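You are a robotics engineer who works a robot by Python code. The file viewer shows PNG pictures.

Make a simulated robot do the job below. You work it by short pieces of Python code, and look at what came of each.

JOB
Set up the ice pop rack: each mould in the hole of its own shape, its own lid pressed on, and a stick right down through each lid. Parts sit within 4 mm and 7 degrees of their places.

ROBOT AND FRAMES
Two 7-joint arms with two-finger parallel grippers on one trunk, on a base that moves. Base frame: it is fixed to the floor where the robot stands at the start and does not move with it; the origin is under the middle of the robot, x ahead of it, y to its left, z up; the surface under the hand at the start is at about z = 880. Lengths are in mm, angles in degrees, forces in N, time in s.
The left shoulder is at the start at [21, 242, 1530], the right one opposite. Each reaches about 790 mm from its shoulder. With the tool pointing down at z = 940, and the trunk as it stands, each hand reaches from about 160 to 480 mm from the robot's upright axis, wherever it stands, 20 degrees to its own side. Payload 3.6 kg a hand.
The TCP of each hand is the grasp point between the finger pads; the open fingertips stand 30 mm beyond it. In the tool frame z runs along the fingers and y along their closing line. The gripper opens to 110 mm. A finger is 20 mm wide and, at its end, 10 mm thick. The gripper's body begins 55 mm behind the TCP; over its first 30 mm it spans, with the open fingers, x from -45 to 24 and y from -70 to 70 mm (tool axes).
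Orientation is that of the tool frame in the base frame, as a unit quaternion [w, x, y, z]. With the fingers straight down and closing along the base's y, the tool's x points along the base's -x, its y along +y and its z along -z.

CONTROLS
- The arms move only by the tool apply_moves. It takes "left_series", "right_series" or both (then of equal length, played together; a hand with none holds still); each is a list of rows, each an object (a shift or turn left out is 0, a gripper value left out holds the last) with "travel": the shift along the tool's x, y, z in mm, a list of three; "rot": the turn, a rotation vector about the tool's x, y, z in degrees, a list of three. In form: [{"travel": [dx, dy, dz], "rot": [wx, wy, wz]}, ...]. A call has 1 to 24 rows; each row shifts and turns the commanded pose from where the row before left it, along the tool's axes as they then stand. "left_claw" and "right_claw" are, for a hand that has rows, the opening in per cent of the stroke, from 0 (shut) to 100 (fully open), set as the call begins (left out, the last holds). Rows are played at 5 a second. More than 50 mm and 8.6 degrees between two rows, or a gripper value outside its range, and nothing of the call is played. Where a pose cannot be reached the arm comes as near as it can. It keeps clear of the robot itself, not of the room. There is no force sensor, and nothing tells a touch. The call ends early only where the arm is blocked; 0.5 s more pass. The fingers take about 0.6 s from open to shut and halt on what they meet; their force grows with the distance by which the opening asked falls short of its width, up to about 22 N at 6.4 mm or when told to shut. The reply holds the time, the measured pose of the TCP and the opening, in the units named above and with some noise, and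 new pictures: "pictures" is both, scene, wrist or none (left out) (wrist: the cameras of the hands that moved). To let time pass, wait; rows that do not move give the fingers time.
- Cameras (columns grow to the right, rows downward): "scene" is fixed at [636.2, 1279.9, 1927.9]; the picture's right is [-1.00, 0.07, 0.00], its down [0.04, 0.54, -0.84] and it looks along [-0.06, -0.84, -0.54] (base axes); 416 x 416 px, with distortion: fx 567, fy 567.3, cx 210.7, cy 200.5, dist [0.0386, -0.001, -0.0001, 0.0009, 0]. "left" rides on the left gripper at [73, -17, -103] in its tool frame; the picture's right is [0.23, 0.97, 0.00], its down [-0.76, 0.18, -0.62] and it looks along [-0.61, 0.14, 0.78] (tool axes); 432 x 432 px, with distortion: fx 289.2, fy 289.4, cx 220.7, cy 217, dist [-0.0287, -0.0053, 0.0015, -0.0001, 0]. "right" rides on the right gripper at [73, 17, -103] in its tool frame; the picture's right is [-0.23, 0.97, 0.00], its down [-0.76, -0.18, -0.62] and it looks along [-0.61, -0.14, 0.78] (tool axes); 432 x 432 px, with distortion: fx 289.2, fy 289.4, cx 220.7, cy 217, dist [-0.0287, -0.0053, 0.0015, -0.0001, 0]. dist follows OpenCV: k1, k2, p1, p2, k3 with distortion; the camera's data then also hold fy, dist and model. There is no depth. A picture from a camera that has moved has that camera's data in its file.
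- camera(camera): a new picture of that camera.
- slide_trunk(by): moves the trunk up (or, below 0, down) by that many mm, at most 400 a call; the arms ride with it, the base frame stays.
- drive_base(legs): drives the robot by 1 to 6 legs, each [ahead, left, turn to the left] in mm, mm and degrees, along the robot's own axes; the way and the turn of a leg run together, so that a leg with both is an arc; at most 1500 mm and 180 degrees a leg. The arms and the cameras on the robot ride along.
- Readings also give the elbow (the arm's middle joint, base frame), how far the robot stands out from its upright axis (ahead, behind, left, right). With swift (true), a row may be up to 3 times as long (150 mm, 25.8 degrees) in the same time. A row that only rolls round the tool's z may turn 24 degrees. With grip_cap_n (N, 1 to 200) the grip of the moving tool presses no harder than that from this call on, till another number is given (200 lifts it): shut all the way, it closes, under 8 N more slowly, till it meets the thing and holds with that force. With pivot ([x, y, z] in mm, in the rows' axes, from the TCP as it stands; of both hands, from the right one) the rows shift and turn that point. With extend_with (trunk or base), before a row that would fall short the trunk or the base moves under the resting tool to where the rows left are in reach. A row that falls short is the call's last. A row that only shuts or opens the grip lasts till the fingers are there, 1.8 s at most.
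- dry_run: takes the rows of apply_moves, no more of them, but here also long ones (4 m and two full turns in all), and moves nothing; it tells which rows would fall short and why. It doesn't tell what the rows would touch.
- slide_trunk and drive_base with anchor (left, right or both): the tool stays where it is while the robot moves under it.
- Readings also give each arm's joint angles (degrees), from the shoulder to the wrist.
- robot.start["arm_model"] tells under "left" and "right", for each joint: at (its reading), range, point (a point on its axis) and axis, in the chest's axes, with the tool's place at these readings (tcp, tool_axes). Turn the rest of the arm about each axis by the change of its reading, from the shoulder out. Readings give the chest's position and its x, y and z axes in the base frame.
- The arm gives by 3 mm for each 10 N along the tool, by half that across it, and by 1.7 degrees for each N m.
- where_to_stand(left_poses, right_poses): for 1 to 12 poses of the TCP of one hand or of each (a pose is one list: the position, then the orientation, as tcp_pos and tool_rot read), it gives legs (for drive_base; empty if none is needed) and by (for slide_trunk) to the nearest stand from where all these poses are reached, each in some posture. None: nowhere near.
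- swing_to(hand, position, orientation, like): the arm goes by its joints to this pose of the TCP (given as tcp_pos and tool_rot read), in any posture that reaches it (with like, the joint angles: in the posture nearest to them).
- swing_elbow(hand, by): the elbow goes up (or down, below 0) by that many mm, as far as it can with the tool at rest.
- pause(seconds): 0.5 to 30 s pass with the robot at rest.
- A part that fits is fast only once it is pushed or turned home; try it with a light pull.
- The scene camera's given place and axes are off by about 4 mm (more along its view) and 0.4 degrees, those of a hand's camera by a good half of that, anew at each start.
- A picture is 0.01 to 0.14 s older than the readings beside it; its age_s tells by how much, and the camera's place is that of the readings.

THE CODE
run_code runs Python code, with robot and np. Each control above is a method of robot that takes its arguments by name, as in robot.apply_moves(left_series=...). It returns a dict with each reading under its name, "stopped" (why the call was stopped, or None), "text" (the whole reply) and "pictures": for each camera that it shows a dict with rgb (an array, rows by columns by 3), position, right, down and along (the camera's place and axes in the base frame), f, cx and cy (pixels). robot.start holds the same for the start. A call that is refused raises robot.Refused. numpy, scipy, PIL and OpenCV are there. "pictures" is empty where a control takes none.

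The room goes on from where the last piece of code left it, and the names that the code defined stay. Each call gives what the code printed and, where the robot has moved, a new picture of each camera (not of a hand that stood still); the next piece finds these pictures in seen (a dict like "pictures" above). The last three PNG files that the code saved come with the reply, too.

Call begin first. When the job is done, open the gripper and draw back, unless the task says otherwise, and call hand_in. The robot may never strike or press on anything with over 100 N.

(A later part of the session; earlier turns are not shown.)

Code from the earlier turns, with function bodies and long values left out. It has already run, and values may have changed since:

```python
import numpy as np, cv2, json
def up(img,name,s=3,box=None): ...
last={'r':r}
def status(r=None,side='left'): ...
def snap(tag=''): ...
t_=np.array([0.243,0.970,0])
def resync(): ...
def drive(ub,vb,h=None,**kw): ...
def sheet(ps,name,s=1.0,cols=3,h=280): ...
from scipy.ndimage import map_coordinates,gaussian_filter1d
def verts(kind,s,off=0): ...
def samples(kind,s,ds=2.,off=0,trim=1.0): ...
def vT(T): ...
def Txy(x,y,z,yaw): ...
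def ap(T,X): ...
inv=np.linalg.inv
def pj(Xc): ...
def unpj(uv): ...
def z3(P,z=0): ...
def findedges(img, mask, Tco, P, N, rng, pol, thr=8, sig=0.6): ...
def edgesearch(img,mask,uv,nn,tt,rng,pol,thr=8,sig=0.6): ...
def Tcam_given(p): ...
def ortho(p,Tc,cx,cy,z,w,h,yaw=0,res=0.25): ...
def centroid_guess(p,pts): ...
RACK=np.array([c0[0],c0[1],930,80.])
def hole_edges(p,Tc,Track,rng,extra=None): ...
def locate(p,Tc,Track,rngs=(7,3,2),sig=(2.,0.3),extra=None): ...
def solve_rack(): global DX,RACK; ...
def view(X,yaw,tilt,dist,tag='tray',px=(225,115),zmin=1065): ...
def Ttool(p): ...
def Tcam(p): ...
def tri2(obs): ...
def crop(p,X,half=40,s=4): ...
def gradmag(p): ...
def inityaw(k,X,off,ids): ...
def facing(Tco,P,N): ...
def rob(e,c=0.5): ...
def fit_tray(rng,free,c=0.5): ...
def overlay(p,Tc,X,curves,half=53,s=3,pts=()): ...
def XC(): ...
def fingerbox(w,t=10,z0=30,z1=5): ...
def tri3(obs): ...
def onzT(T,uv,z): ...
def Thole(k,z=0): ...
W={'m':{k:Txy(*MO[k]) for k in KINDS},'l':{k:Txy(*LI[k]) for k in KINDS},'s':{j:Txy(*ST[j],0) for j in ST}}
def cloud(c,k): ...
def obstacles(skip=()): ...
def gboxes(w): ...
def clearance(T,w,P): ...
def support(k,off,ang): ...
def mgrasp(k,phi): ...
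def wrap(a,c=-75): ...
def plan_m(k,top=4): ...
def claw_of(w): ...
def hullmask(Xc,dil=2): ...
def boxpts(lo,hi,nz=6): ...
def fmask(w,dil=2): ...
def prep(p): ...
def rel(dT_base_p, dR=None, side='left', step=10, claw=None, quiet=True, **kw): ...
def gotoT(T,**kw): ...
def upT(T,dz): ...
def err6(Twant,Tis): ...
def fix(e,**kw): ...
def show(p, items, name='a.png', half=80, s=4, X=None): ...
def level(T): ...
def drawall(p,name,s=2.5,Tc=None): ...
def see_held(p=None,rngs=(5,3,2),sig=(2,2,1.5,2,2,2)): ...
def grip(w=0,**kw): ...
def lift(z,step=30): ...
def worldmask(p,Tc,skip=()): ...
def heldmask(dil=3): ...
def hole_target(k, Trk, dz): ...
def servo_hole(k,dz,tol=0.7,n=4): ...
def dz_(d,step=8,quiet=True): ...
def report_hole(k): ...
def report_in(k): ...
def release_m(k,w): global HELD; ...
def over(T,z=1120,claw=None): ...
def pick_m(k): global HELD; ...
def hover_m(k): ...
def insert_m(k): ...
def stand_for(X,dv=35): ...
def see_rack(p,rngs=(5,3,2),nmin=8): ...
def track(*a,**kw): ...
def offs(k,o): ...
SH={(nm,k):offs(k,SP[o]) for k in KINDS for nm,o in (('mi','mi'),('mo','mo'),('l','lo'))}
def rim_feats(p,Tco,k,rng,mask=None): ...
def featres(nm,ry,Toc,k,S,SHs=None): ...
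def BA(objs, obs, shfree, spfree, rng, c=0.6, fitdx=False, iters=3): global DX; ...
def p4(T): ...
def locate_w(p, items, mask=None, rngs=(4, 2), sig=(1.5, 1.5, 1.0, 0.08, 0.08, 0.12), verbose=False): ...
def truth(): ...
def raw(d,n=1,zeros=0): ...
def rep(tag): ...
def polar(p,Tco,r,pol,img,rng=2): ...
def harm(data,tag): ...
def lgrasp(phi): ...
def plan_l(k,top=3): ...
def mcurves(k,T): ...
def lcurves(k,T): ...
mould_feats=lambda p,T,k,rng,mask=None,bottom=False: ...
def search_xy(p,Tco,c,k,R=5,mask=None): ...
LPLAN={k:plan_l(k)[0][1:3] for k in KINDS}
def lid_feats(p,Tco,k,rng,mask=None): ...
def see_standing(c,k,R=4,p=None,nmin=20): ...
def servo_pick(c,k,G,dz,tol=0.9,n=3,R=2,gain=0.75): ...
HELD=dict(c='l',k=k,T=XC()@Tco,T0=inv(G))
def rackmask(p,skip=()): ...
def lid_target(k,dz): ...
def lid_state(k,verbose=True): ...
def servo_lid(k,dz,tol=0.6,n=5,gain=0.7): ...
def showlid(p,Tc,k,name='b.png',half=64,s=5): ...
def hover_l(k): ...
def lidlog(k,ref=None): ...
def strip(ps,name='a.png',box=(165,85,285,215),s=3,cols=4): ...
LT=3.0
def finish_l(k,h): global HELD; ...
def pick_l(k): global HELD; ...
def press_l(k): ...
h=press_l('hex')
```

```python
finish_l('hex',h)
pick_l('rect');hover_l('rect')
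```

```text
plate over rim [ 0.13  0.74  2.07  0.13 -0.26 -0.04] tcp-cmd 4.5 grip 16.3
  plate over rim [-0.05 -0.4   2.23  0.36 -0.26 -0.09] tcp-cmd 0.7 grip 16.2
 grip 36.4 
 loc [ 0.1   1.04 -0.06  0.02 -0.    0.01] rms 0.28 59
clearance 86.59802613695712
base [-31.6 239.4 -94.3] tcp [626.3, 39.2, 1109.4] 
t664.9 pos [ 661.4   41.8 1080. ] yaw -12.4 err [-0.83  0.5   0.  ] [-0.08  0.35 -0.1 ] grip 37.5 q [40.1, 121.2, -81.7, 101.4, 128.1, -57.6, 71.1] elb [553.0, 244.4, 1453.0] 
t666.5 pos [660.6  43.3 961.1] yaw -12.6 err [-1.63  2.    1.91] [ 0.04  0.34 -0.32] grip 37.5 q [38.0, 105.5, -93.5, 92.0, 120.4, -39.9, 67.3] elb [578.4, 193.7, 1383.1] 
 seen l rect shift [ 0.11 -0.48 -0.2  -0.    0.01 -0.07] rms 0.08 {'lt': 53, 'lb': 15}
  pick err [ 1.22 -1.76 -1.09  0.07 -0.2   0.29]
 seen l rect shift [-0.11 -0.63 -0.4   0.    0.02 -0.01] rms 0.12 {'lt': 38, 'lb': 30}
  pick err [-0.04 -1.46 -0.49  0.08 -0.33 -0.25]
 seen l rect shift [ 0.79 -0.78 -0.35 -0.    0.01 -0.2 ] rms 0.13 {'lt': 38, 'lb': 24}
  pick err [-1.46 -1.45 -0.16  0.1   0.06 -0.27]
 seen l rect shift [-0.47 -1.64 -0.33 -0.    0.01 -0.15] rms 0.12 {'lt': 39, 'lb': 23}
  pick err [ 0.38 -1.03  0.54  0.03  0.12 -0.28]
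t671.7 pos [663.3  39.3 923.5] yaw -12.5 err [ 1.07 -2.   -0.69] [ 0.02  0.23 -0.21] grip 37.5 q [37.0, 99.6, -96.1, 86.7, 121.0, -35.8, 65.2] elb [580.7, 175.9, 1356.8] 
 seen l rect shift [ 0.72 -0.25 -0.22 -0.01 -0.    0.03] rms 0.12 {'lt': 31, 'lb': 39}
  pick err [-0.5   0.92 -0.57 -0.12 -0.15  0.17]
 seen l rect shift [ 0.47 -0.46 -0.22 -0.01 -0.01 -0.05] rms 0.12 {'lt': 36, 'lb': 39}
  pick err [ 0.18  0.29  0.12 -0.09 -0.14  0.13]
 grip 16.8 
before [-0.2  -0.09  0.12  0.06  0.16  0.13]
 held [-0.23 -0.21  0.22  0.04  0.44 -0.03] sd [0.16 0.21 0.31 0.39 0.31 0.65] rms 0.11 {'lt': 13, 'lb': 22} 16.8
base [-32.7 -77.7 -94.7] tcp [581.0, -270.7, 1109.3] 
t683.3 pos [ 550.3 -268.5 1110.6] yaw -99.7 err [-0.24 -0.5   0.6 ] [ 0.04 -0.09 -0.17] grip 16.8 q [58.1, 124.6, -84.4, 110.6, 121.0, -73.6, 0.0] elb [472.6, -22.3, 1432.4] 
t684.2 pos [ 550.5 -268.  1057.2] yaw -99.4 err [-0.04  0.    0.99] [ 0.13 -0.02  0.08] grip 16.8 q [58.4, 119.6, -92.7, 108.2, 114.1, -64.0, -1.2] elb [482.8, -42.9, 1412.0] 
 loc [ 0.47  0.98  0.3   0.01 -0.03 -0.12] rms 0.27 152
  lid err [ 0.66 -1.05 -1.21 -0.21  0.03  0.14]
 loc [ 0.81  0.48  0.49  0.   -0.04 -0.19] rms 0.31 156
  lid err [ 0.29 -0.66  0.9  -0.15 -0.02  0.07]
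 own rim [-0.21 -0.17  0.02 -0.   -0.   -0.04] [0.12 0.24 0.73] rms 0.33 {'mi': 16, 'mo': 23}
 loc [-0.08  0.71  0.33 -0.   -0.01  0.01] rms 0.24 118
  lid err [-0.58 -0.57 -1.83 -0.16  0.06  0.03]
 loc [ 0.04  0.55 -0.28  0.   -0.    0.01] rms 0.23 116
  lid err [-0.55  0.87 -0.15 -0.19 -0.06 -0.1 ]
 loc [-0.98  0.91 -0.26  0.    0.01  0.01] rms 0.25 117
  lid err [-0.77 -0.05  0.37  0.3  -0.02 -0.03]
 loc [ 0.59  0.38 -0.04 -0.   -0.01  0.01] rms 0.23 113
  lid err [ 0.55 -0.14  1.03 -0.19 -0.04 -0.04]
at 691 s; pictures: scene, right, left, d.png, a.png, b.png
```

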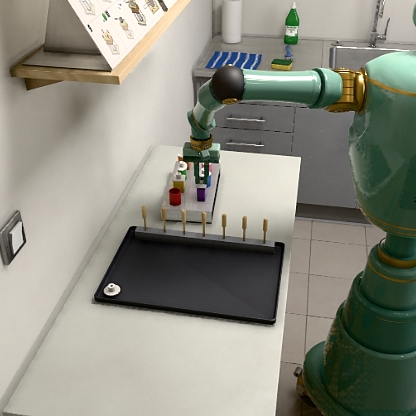

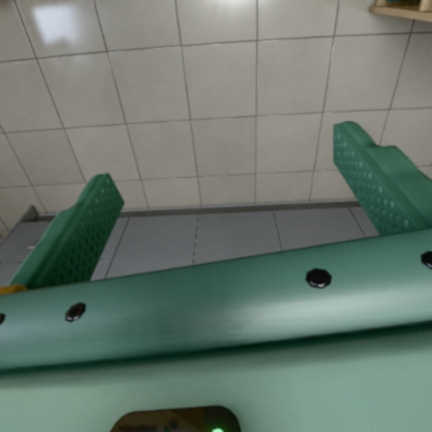

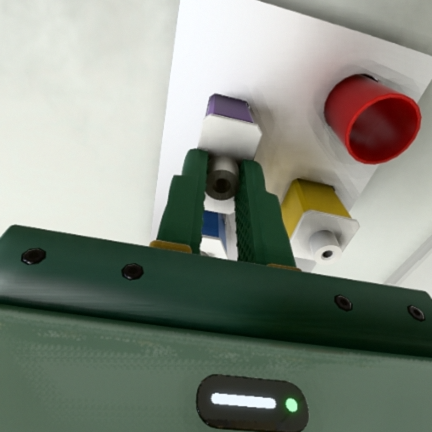

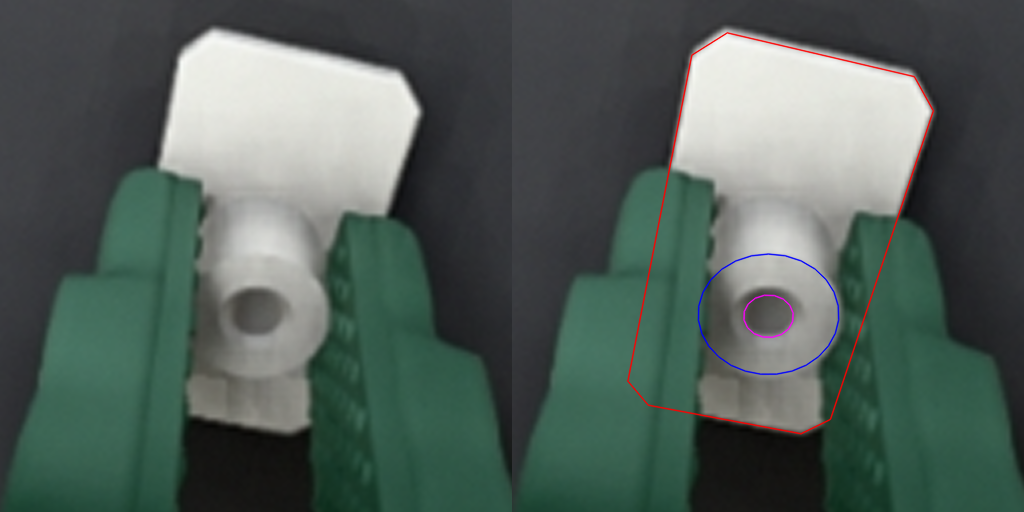

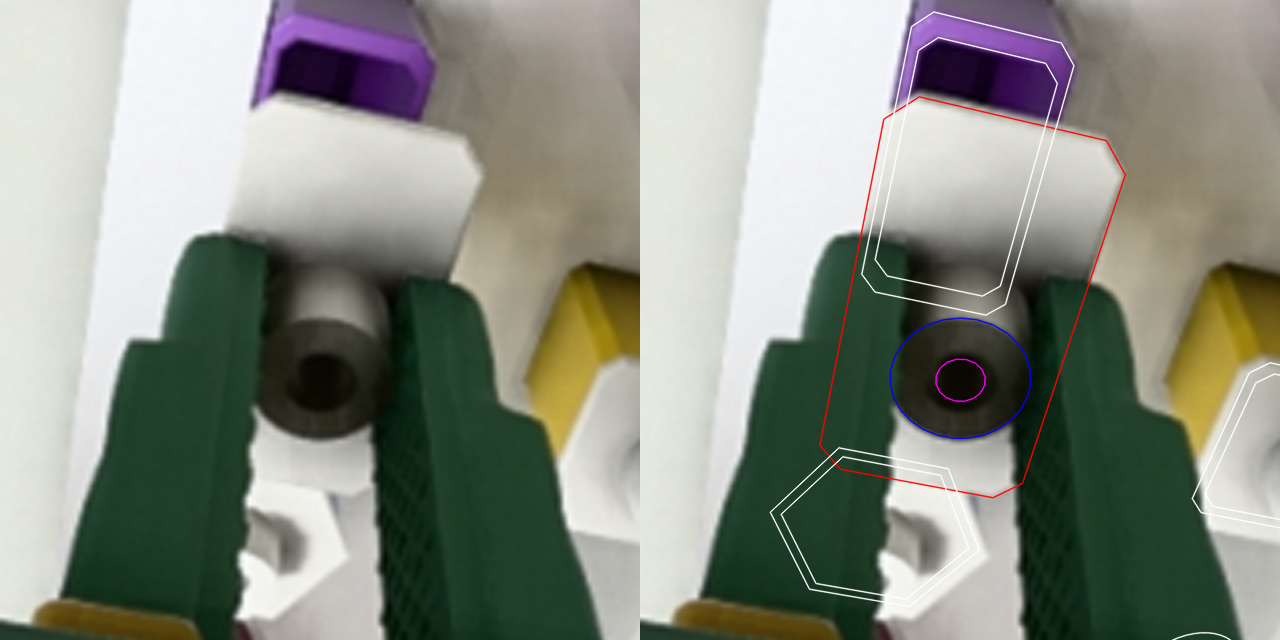

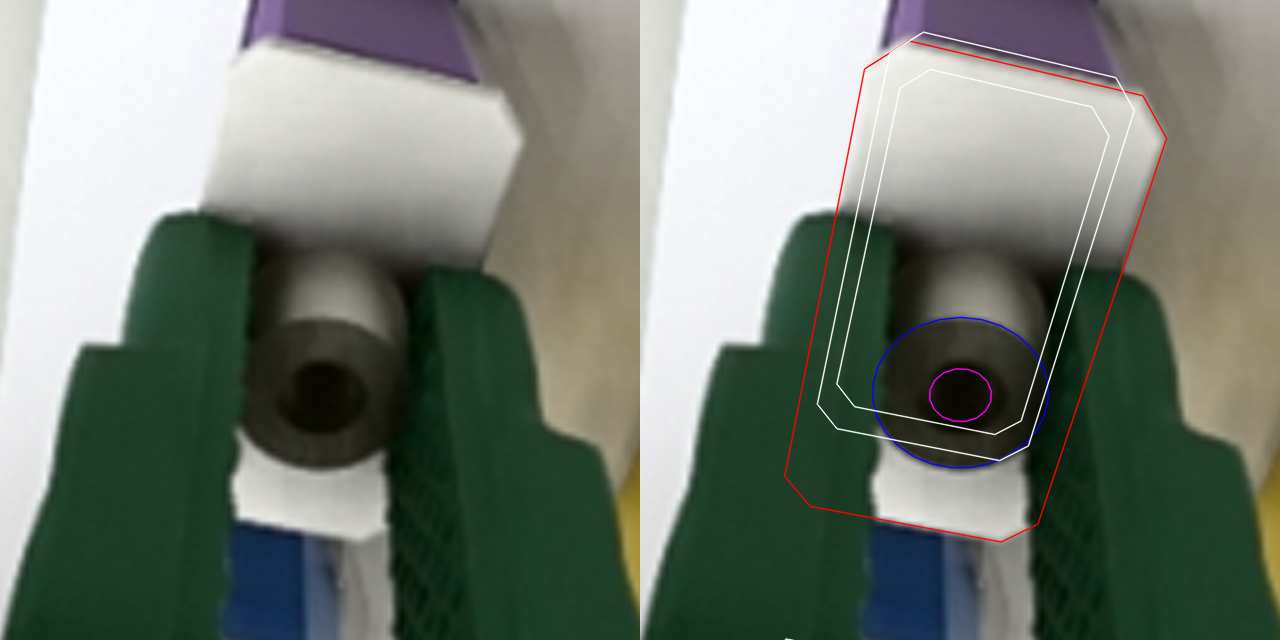

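```python
h=press_l('rect')
dz_(7,3);o=lidlog('rect');h=o[2];showlid(o[0],o[1],'rect',half=80,s=4)
```

```text
plate over rim [ 0.09  0.46 12.94  0.06 -0.18  0.05] tcp-cmd -1.1 grip 16.8
  plate over rim [ 0.35  0.71  6.37  0.04 -0.18  0.08] tcp-cmd -1.6 grip 16.8
  plate over rim [-0.22  0.65  3.43 -0.    0.2   0.1 ] tcp-cmd 0.8 grip 16.8
  plate over rim [-0.16  0.66  3.07 -0.25  0.15  0.16] tcp-cmd 7.9 grip 16.8
  plate over rim [-0.17  0.22 14.25 -0.07  0.06  0.06] tcp-cmd -1.4 grip 16.8
  plate over rim [ 0.1   0.55 20.11 -0.04 -0.09  0.04] tcp-cmd -2.5 grip 16.8
at 699 s; pictures: scene, left, a.png, b.png
```

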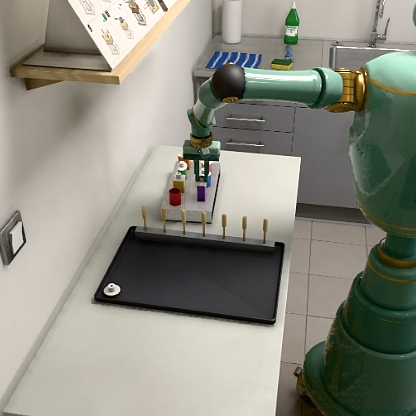

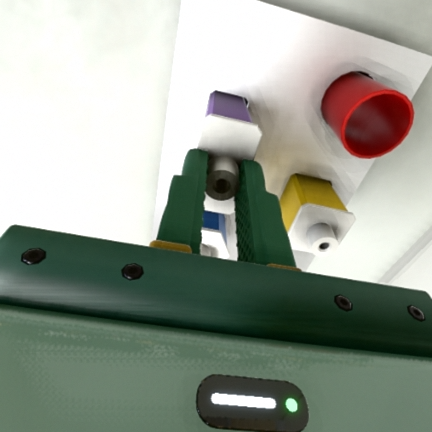

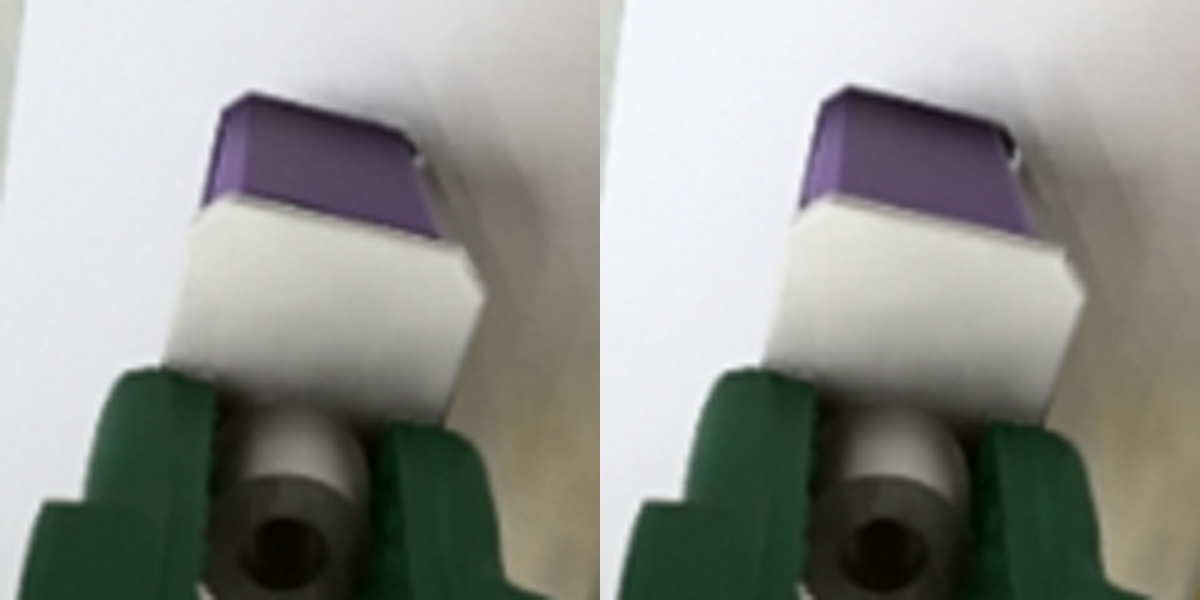

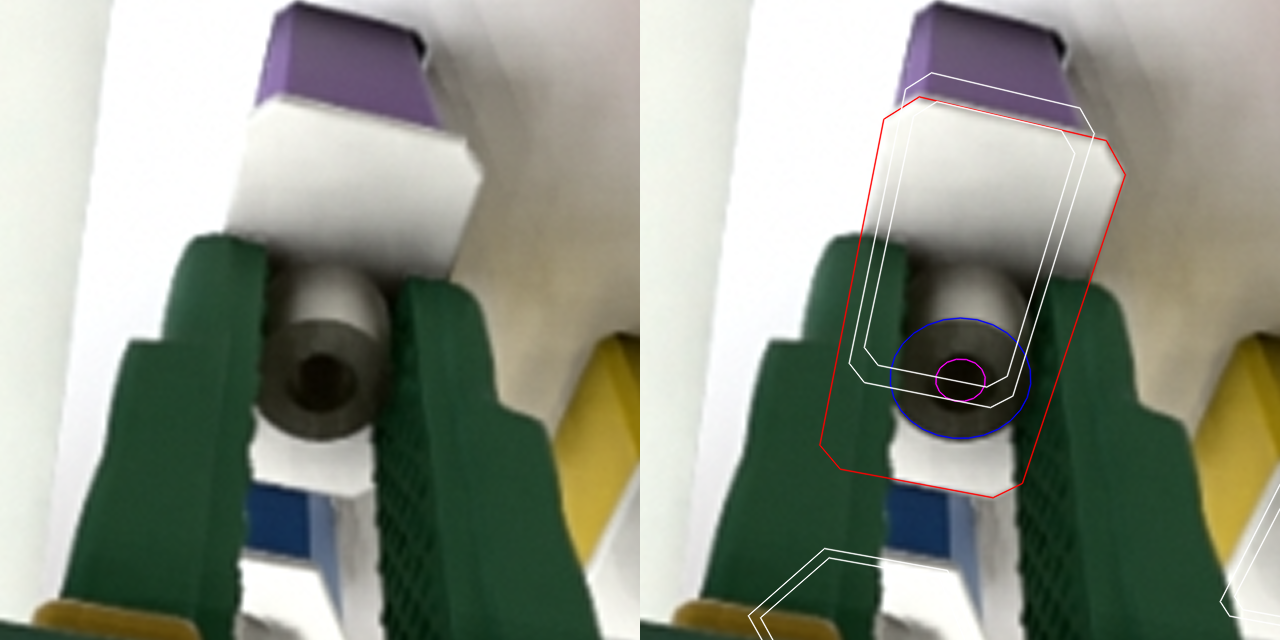

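```python
finish_l('rect',h)
lift(1110)
r=robot.slide_trunk(by=-60,anchor='left');last['r']=r;resync();status();print(r['chest position'],r['right_tcp_pos'])
pick_l('circ');hover_l('circ')
```

```text
plate over rim [-0.03  0.21  2.8  -0.18  0.2   0.11] tcp-cmd 2.3 grip 16.8
  plate over rim [-0.15  0.15  2.82 -0.13  0.14  0.1 ] tcp-cmd 0.5 grip 16.8
 grip 36.0 
 loc [ 0.52  0.64  0.17  0.   -0.01  0.02] rms 0.19 114
t707.3 pos [ 549.8 -267.6 1109.4] yaw -99.5 err [0. 0. 0.] [0. 0. 0.] grip 36.0 q [58.4, 131.1, -76.4, 112.1, 129.7, -81.5, -0.7] elb [452.7, -11.3, 1398.7] 
[-49.5, -95.3, 1285.5] [-362.5, -455.0, 1159.3]
clearance 99
base [-16.  340.4 -95.2] tcp [663.4, 130.9, 1109.1] 
t713.0 pos [ 813.1  116.4 1082.7] yaw -25.3 err [-0.32  0.98  2.7 ] [-0.14 -0.09  0.21] grip 37.8 q [42.0, 114.1, -75.4, 68.3, 145.4, -79.2, 42.6] elb [605.4, 294.0, 1369.2] 
t714.5 pos [814.3 114.7 961.1] yaw -25.5 err [ 0.88 -0.72  1.8 ] [-0.19 -0.31 -0.04] grip 37.8 q [43.9, 101.1, -91.6, 60.2, 146.5, -62.0, 31.8] elb [615.3, 259.1, 1306.6] 
 seen l circ shift [ 0.72 -1.55 -0.24  0.    0.01  0.  ] rms 0.15 {'lt': 34, 'lb': 28}
  pick err [-0.63 -0.36 -1.91  0.23  0.23  0.08]
 seen l circ shift [-0.12 -0.11 -0.58  0.01  0.03  0.  ] rms 0.24 {'lt': 33, 'lb': 28}
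  pick err [ 0.51  0.11  0.46 -0.33 -0.3   0.01]
 seen l circ shift [-0.03 -1.05 -0.17  0.01  0.    0.  ] rms 0.21 {'lt': 14, 'lb': 23}
  pick err [ 1.56  0.25  0.19 -0.27 -0.22 -0.06]
 seen l circ shift [ 0.55 -0.47 -0.23  0.01  0.01 -0.  ] rms 0.24 {'lt': 14, 'lb': 24}
  pick err [-0.04 -0.4  -0.23  0.02  0.04 -0.04]
t719.2 pos [813.7 113.8 923.1] yaw -25.4 err [ 0.28 -1.62 -1.2 ] [-0.03 -0.11  0.07] grip 37.8 q [42.8, 95.7, -96.0, 55.3, 150.7, -58.2, 27.3] elb [614.4, 241.5, 1283.1] 
 seen l circ shift [ 0.35 -0.99 -0.33  0.01  0.01 -0.  ] rms 0.29 {'lt': 11, 'lb': 23}
  pick err [-0.37  0.08  0.49 -0.08  0.02 -0.05]
 grip 16.5 
before [-0.35  0.07  0.49 -0.07  0.02 -0.05]
 held [ 0.24  0.14  0.43 -0.05 -0.1  -0.05] sd [0.17 0.13 0.38 0.39 0.39 0.01] rms 0.20 {'lt': 3, 'lb': 25} 16.5
base [-21.8 -31.2 -95.1] tcp [723.5, -239.9, 1110.4] 
t729.3 pos [ 638.5 -243.  1110.2] yaw -21.8 err [2.43 2.35 0.2 ] [ 0.19 -0.02 -0.34] grip 16.5 q [38.2, 126.0, -70.8, 92.9, 142.2, -73.0, 57.9] elb [484.7, -32.7, 1424.8] 
t730.2 pos [ 638.2 -243.6 1058.4] yaw -21.8 err [2.13 1.75 2.16] [ 0.19 -0.02 -0.34] grip 16.5 q [38.8, 121.2, -76.4, 92.7, 136.8, -65.0, 56.7] elb [495.2, -43.4, 1400.7] 
 loc [-0.29  1.   -0.08  0.01  0.    0.02] rms 0.14 67
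  lid err [-1.49 -3.29 -1.7  -0.14  0.01  0.31]
 loc [-0.27  0.53  0.13  0.01  0.    0.01] rms 0.15 59
  lid err [-0.47  1.15  1.33  0.28 -0.09 -0.18]
 own rim [ 0.01 -0.   -0.02 -0.   -0.   -0.  ] [0.12 0.09 0.01] rms 0.15 {'mi': 28, 'mo': 25}
code47:13: RuntimeWarning: Mean of empty slice.
  if verbose: print(' loc',v,'rms %.2f'%(0.6*np.sqrt((o.fun[:-6]**2).mean())),len(o.fun))
 loc [0. 0. 0. 0. 0. 0.] rms nan 6
  lid err [ 2.07  3.22 -2.1  -0.26 -0.12 -0.27]
 loc [0. 0. 0. 0. 0. 0.] rms nan 6
  lid err [-0.67 -1.38  0.09  0.26 -0.05  0.27]
 loc [0. 0. 0. 0. 0. 0.] rms nan 6
  lid err [ 0.6  -0.58  0.75  0.26 -0.14  0.38]
 loc [0. 0. 0. 0. 0. 0.] rms nan 6
  lid err [-0.16 -1.12  0.92 -0.24  0.44 -0.19]
 loc [0. 0. 0. 0. 0. 0.] rms nan 6
  lid err [-0.75 -1.22  1.16 -0.19 -0.08 -0.17]
at 738 s; pictures: scene, right, left, d.png, a.png, b.png
```

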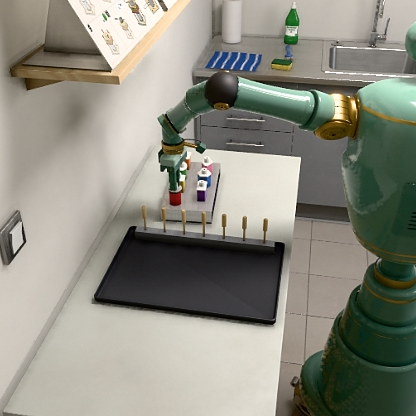

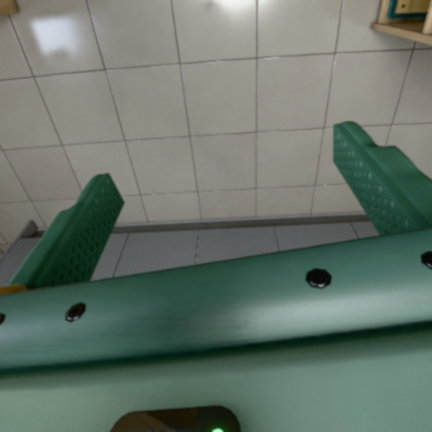

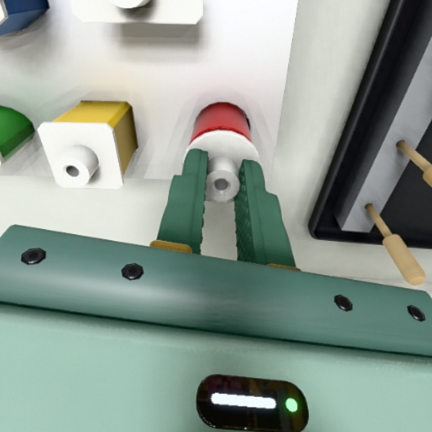

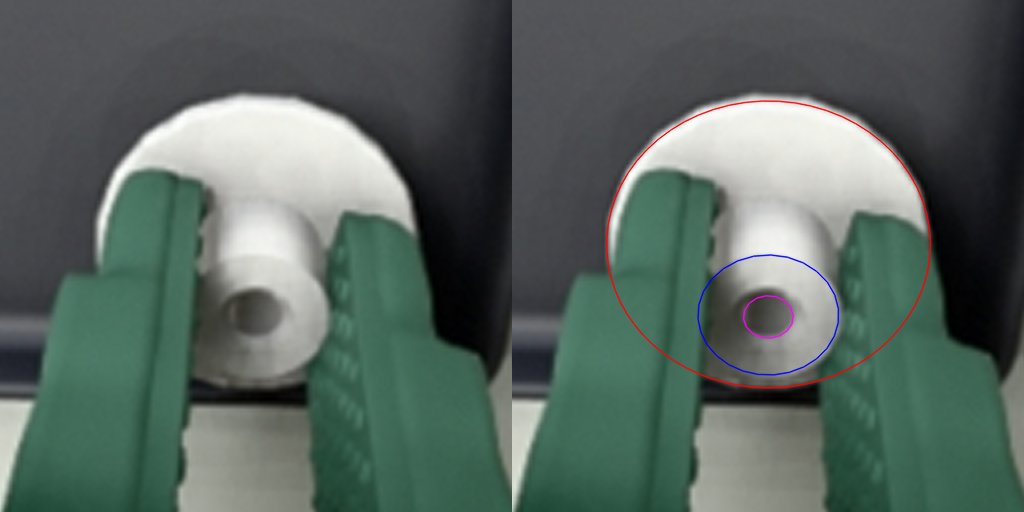

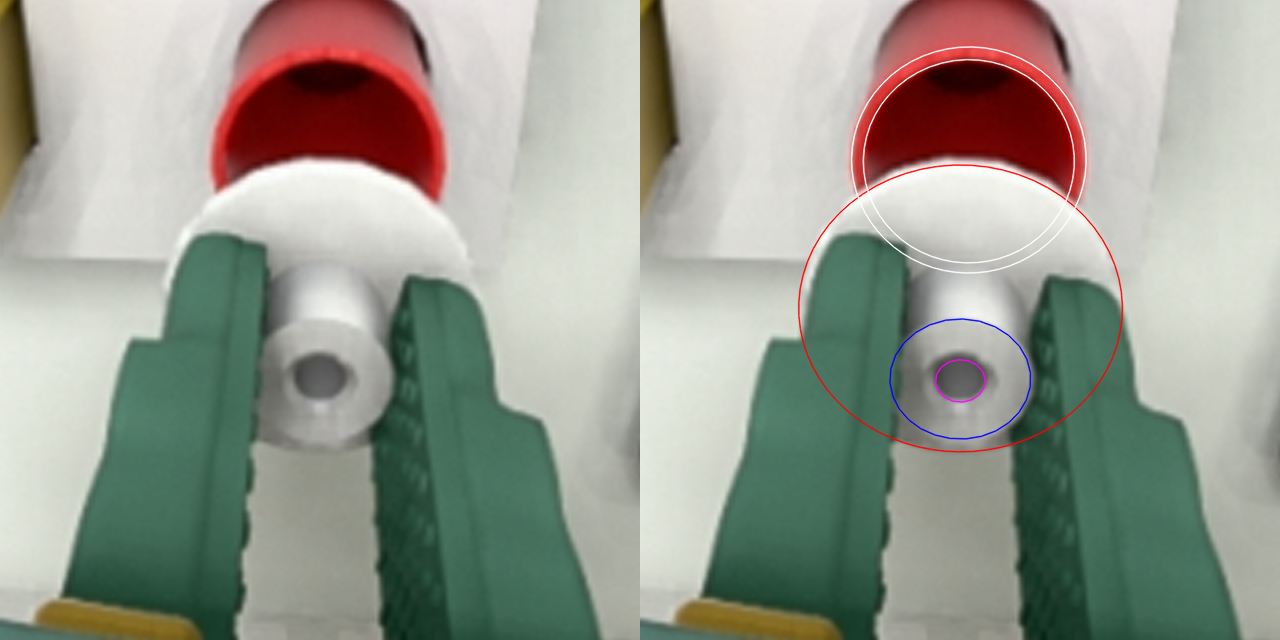

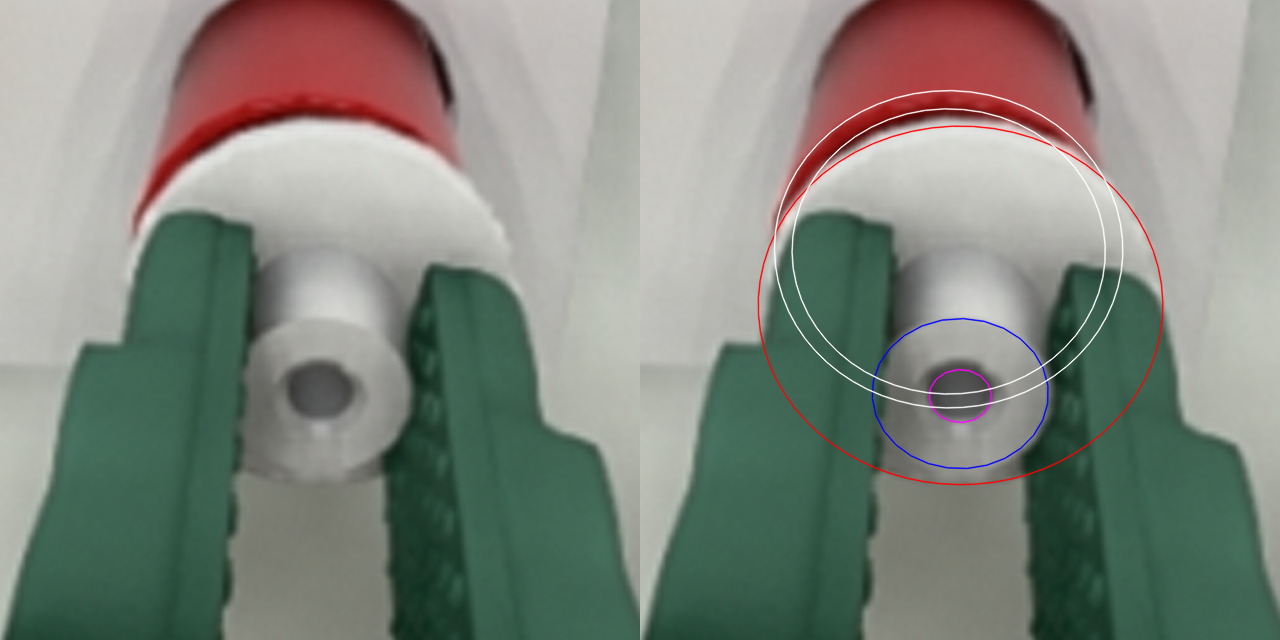

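```python
def circ_feats(p,Tco,k,rng,mask=None):
    prep(p);out=[];sat=p['f3'].max(2)-p['f3'].min(2);c=inv(Tco)[:3,3];r=SH['mo','circ'][0]
    mk=hullmask(ap(inv(XC())@HELD['T'],np.vstack([z3(verts(k,SH['l',k]),z) for z in(0,-2)])),0)|p['mask']
    P,N=samples(k,SH['mo',k],1.2);uv,ok,n=findedges(p['f3'][...,0],None,Tco,z3(P),z3(N),rng,1,3,0.4)
    ok&=map_coordinates(cv2.dilate(mk,np.ones((5,5),np.uint8)),[uv[:,1],uv[:,0]],order=0)==0
    if ok.sum()>3: out.append(('mo',unpj(uv[ok]),uv[ok]))
    a0=np.arctan2(c[1],c[0]);da=np.arccos((r+0.03*c[2])/np.linalg.norm(c[:2]))
    for a in (a0-da,a0+da):
        d=np.array([np.cos(a),np.sin(a),0]);A=d*(r-0.03*40)+[0,0,-40];B=d*r;Pq=A+np.linspace(0.2,0.7,10)[:,None]*(B-A)
        uv=pj(ap(Tco,Pq));e,ok,n=edgesearch(sat,mk,uv,uv-pj(ap(Tco,Pq*[0,0,1])),pj(ap(Tco,Pq+(B-A)*.01))-uv,rng,-1,6)
        if ok.sum()>3: out.append((('line',tuple(A),tuple(B)),unpj(e[ok]),e[ok]))
    return out
for it in range(4):
    p=snap('lid');Tc=Tcam(p);Tco,i=track(p,inv(Tc)@W['m']['circ'],'m','circ',[1,1,0.3,0.05,0.05,0.01],(2.5,2),feats=circ_feats)
    el=err6(Tc@Tco@Txy(0,0,LT+11,LPLAN['circ'][1]),Tc@inv(XC())@HELD['T']);print(i['v'],i['n'],'rms %.2f'%i['rms'],'err',el)
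    if np.linalg.norm(el[:2])<0.6: break
    rel(np.r_[el[:2]*0.7,1.5]);rel(np.array([0,0,-1.5+el[2]*0.5]))
show(p,[('l','circ',inv(XC())@HELD['T']),('m','circ',Tco)],half=64,s=5);
```

```text
Traceback (most recent call last):
  File "code42", line 24, in track
    T,i=_tr(*a,**kw);i['n']={(nm if isinstance(nm,str) else 'side%d'%j):len(r) for j,(nm,r,_) in enumerate(i['F'])};return T,i
        ~~~^^^^^^^^^
  File "code30", line 24, in track
    o=least_squares(f,v);v=o.x
  File "code30", line 23, in f
    Toc=inv(Tco@Tv(v));return np.concatenate([rob(featres(nm,ry,Toc,k,SP),max(0.5,rng/4)) for nm,ry,_ in F]+[v/sig])
                                              ~~~^^^^^^^^^^^^^^^^^^^^^^^^^^^^^^^^^^^^^^^^
  File "code26", line 53, in rob
    def rob(e,c=0.5): return np.sign(e)*np.sqrt(c*c*np.log1p((e/c)**2))/0.6
                             ~~~~~~~^^^
TypeError: '<' not supported between instances of 'NoneType' and 'int'
at 739 s; pictures: scene
```

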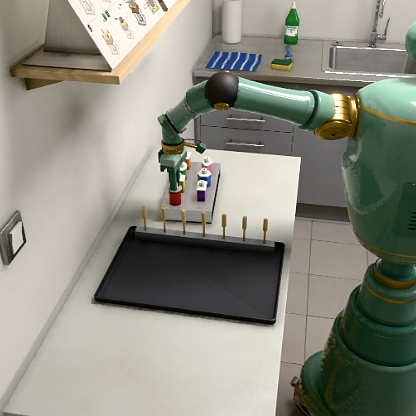

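```python
_fr2=featres
def featres(nm,ry,Toc,k,S,SHs=None):
    if isinstance(nm,tuple):
        A=np.array(nm[1])-Toc[:3,3];B=np.array(nm[2])-Toc[:3,3];n=np.cross(A,B);n/=np.linalg.norm(n);return (ry@Toc[:3,:3].T)@n*289
    return _fr2(nm,ry,Toc,k,S,SHs)
for it in range(4):
    p=snap('lid');Tc=Tcam(p);Tco,i=track(p,inv(Tc)@W['m']['circ'],'m','circ',[1,1,0.3,0.05,0.05,0.01],(2.5,2),feats=circ_feats)
    el=err6(Tc@Tco@Txy(0,0,LT+11,LPLAN['circ'][1]),Tc@inv(XC())@HELD['T']);print(i['v'],i['n'],'rms %.2f'%i['rms'],'err',el)
    if np.linalg.norm(el[:2])<0.6: break
    rel(np.r_[el[:2]*0.7,1.5]);rel(np.array([0,0,-1.5+el[2]*0.5]))
show(p,[('l','circ',inv(XC())@HELD['T']),('m','circ',Tco)],half=64,s=5);
```

```text
[ 0.92 -1.1  -0.01 -0.   -0.    0.  ] {'mo': 4, 'side1': 6, 'side2': 7} rms 0.17 err [ 1.23 -0.33  0.9   0.2  -0.17 -0.19]
[ 0.35 -0.66 -0.08  0.   -0.01  0.  ] {'mo': 19, 'side1': 9, 'side2': 10} rms 0.35 err [-0.14 -0.12 -1.21  0.14 -0.07 -0.21]
at 741 s; pictures: scene, a.png
```

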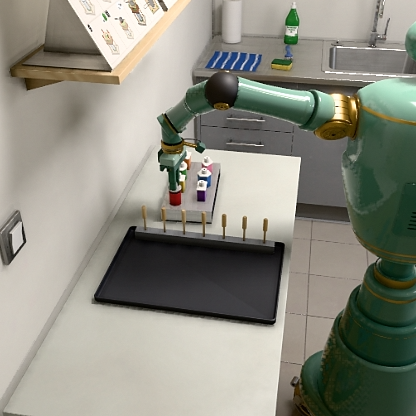

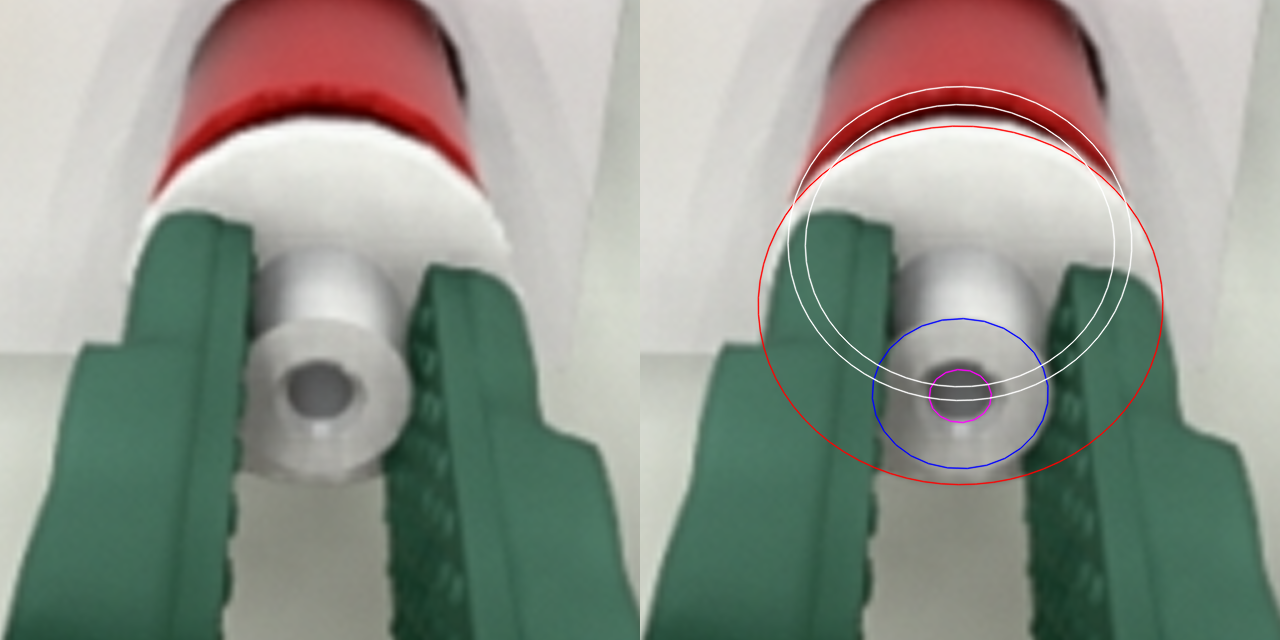

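```python
import warnings;warnings.simplefilter('ignore')
k='circ';o=lidlog(k);ref=o[0];z0=o[3]
dz_(-7,3);o=lidlog(k);assert o[3]-z0<2.5
dz_(-(o[2]-LT)-2,2.5);o=lidlog(k);assert o[2]<4.8,'not seated'
dz_(-7.5,2.5);o=lidlog(k)
dz_(o[3]-z0,3);dz_(12.5,3);o=lidlog(k);h=o[2]
strip([ref,o[0]],box=(165,75,285,195),s=5,cols=2)
```

```text
plate over rim [ 0.47 -0.54 15.19 -0.15  0.06  0.21] tcp-cmd 1.2 grip 16.5
  plate over rim [ 0.87 -0.65  7.31 -0.22  0.06  0.07] tcp-cmd 0.3 grip 16.5
  plate over rim [ 0.96  0.06  2.5  -0.19  0.12  0.06] tcp-cmd 1.8 grip 16.5
  plate over rim [ 0.83  0.36  2.7  -0.53 -0.28  0.29] tcp-cmd 9.5 grip 16.5
  plate over rim [ 0.62 -0.71 15.66 -0.31  0.11  0.2 ] tcp-cmd 1.6 grip 16.5
at 748 s; pictures: scene, a.png
```

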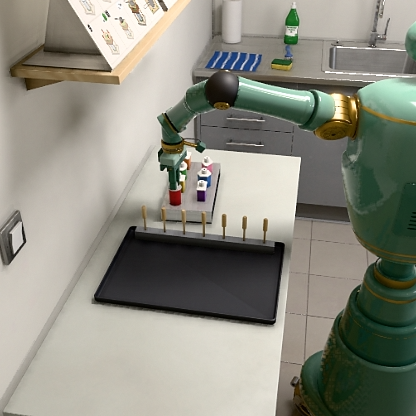

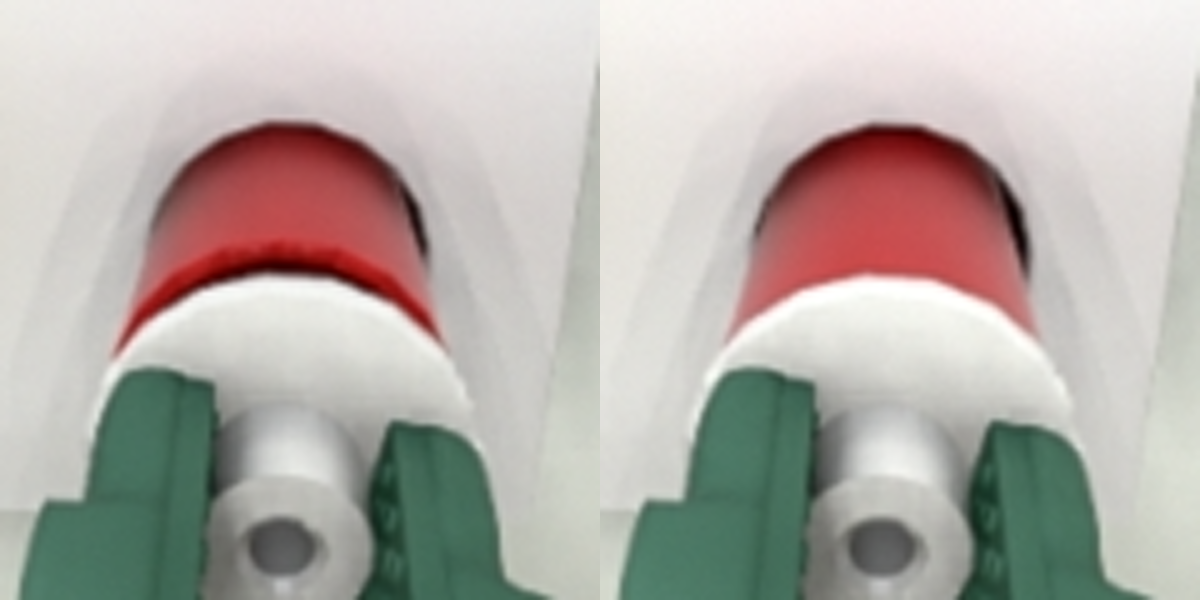

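```python
finish_l('circ',h)
lift(1110)
r=robot.slide_trunk(by=60,anchor='left');last['r']=r;resync();status()
drive(-22,-150);grip(110)
kv=[]
RK3=np.array([RACK[0],RACK[1],988.])
for X,yaw,tilt,dist in [(RK3+t_*55,-27,-15,205),(RK3-t_*55,-27,-15,205),(RK3-t_*60,-100,-8,200),(RK3+t_*50,-100,-8,200),(RK3,-180,-5,230),(RK3,-60,-5,220),(RK3+t_*30,50,-5,220)]:
    q=view(X,yaw,tilt,dist,'bores',zmin=1045)
    if q is not None: kv.append(q)
sheet(kv,'a.png');up(kv[0]['rgb'],'b.png',3,(0,0,432,250))
```

```text
plate over rim [ 1.38 -0.25  2.54 -0.27 -0.    0.19] tcp-cmd 6.2 grip 16.5
  plate over rim [ 0.51 -0.07  4.54 -0.22  0.02  0.17] tcp-cmd 2.5 grip 16.5
 grip 35.8 
 loc [0. 0. 0. 0. 0. 0.] rms nan 6
t756.2 pos [ 635.  -247.1 1108.4] yaw -21.4 err [0. 0. 0.] [0. 0. 0.] grip 35.8 q [36.8, 118.7, -75.1, 92.1, 135.1, -64.8, 59.5] elb [504.7, -39.2, 1451.8] 
base [ -21.3 -147.9  -95.4] tcp [604.0, -365.7, 1108.8] 
 grip 109.3 
t760.1 pos [ 619.2 -315.6 1074.8] yaw -27.2 err [ 1.75 -0.26  1.04] [-0.29  0.08 -0.14] grip 109.3 q [40.6, 111.8, -85.6, 75.7, 152.8, -80.3, 41.5] elb [485.0, -170.5, 1415.6] 
t761.9 pos [ 591.2 -423.4 1074.4] yaw -27.0 err [ 0.48 -1.36  0.64] [-0.07 -0.09  0.05] grip 109.3 q [36.9, 99.3, -65.1, 70.2, 145.4, -91.9, 61.1] elb [492.4, -218.2, 1371.7] 
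t764.9 pos [ 556.4 -434.1 1073. ] yaw -100.2 err [-0.72 -1.37  0.9 ] [-0.12 -0.17 -0.25] grip 109.3 q [44.3, 102.9, -68.8, 91.1, 122.1, -85.0, 8.5] elb [491.8, -201.5, 1386.7] 
t766.8 pos [ 585.9 -327.5 1071.2] yaw -100.1 err [ 2.05 -1.47 -0.9 ] [-0.03 -0.1  -0.09] grip 109.3 q [45.3, 117.5, -84.5, 98.3, 122.8, -68.4, -8.0] elb [477.1, -143.7, 1434.1] 
t770.0 pos [ 565.1 -348.5 1103. ] yaw 179.7 err [-0.77  0.98  0.81] [-0.1   0.3  -0.35] grip 109.3 q [61.1, 122.3, -87.0, 107.5, 114.4, -72.6, -79.0] elb [469.8, -98.4, 1419.2] 
t773.9 pos [ 580.7 -365.9 1091.2] yaw -60.0 err [ 0.17 -0.34 -1.3 ] [0.25 0.15 0.04] grip 109.3 q [37.2, 116.3, -74.4, 94.2, 133.7, -70.1, 28.0] elb [478.1, -168.4, 1440.4] 
t777.6 pos [ 595.1 -314.9 1091.5] yaw 49.8 err [ 1.05  0.92 -1.  ] [ 0.02  0.06 -0.16] grip 109.3 q [31.4, 124.8, -84.8, 96.9, 147.7, -49.5, 110.0] elb [460.5, -149.5, 1481.1]
at 778 s; pictures: scene, right, left, c.png, a.png, b.png
```

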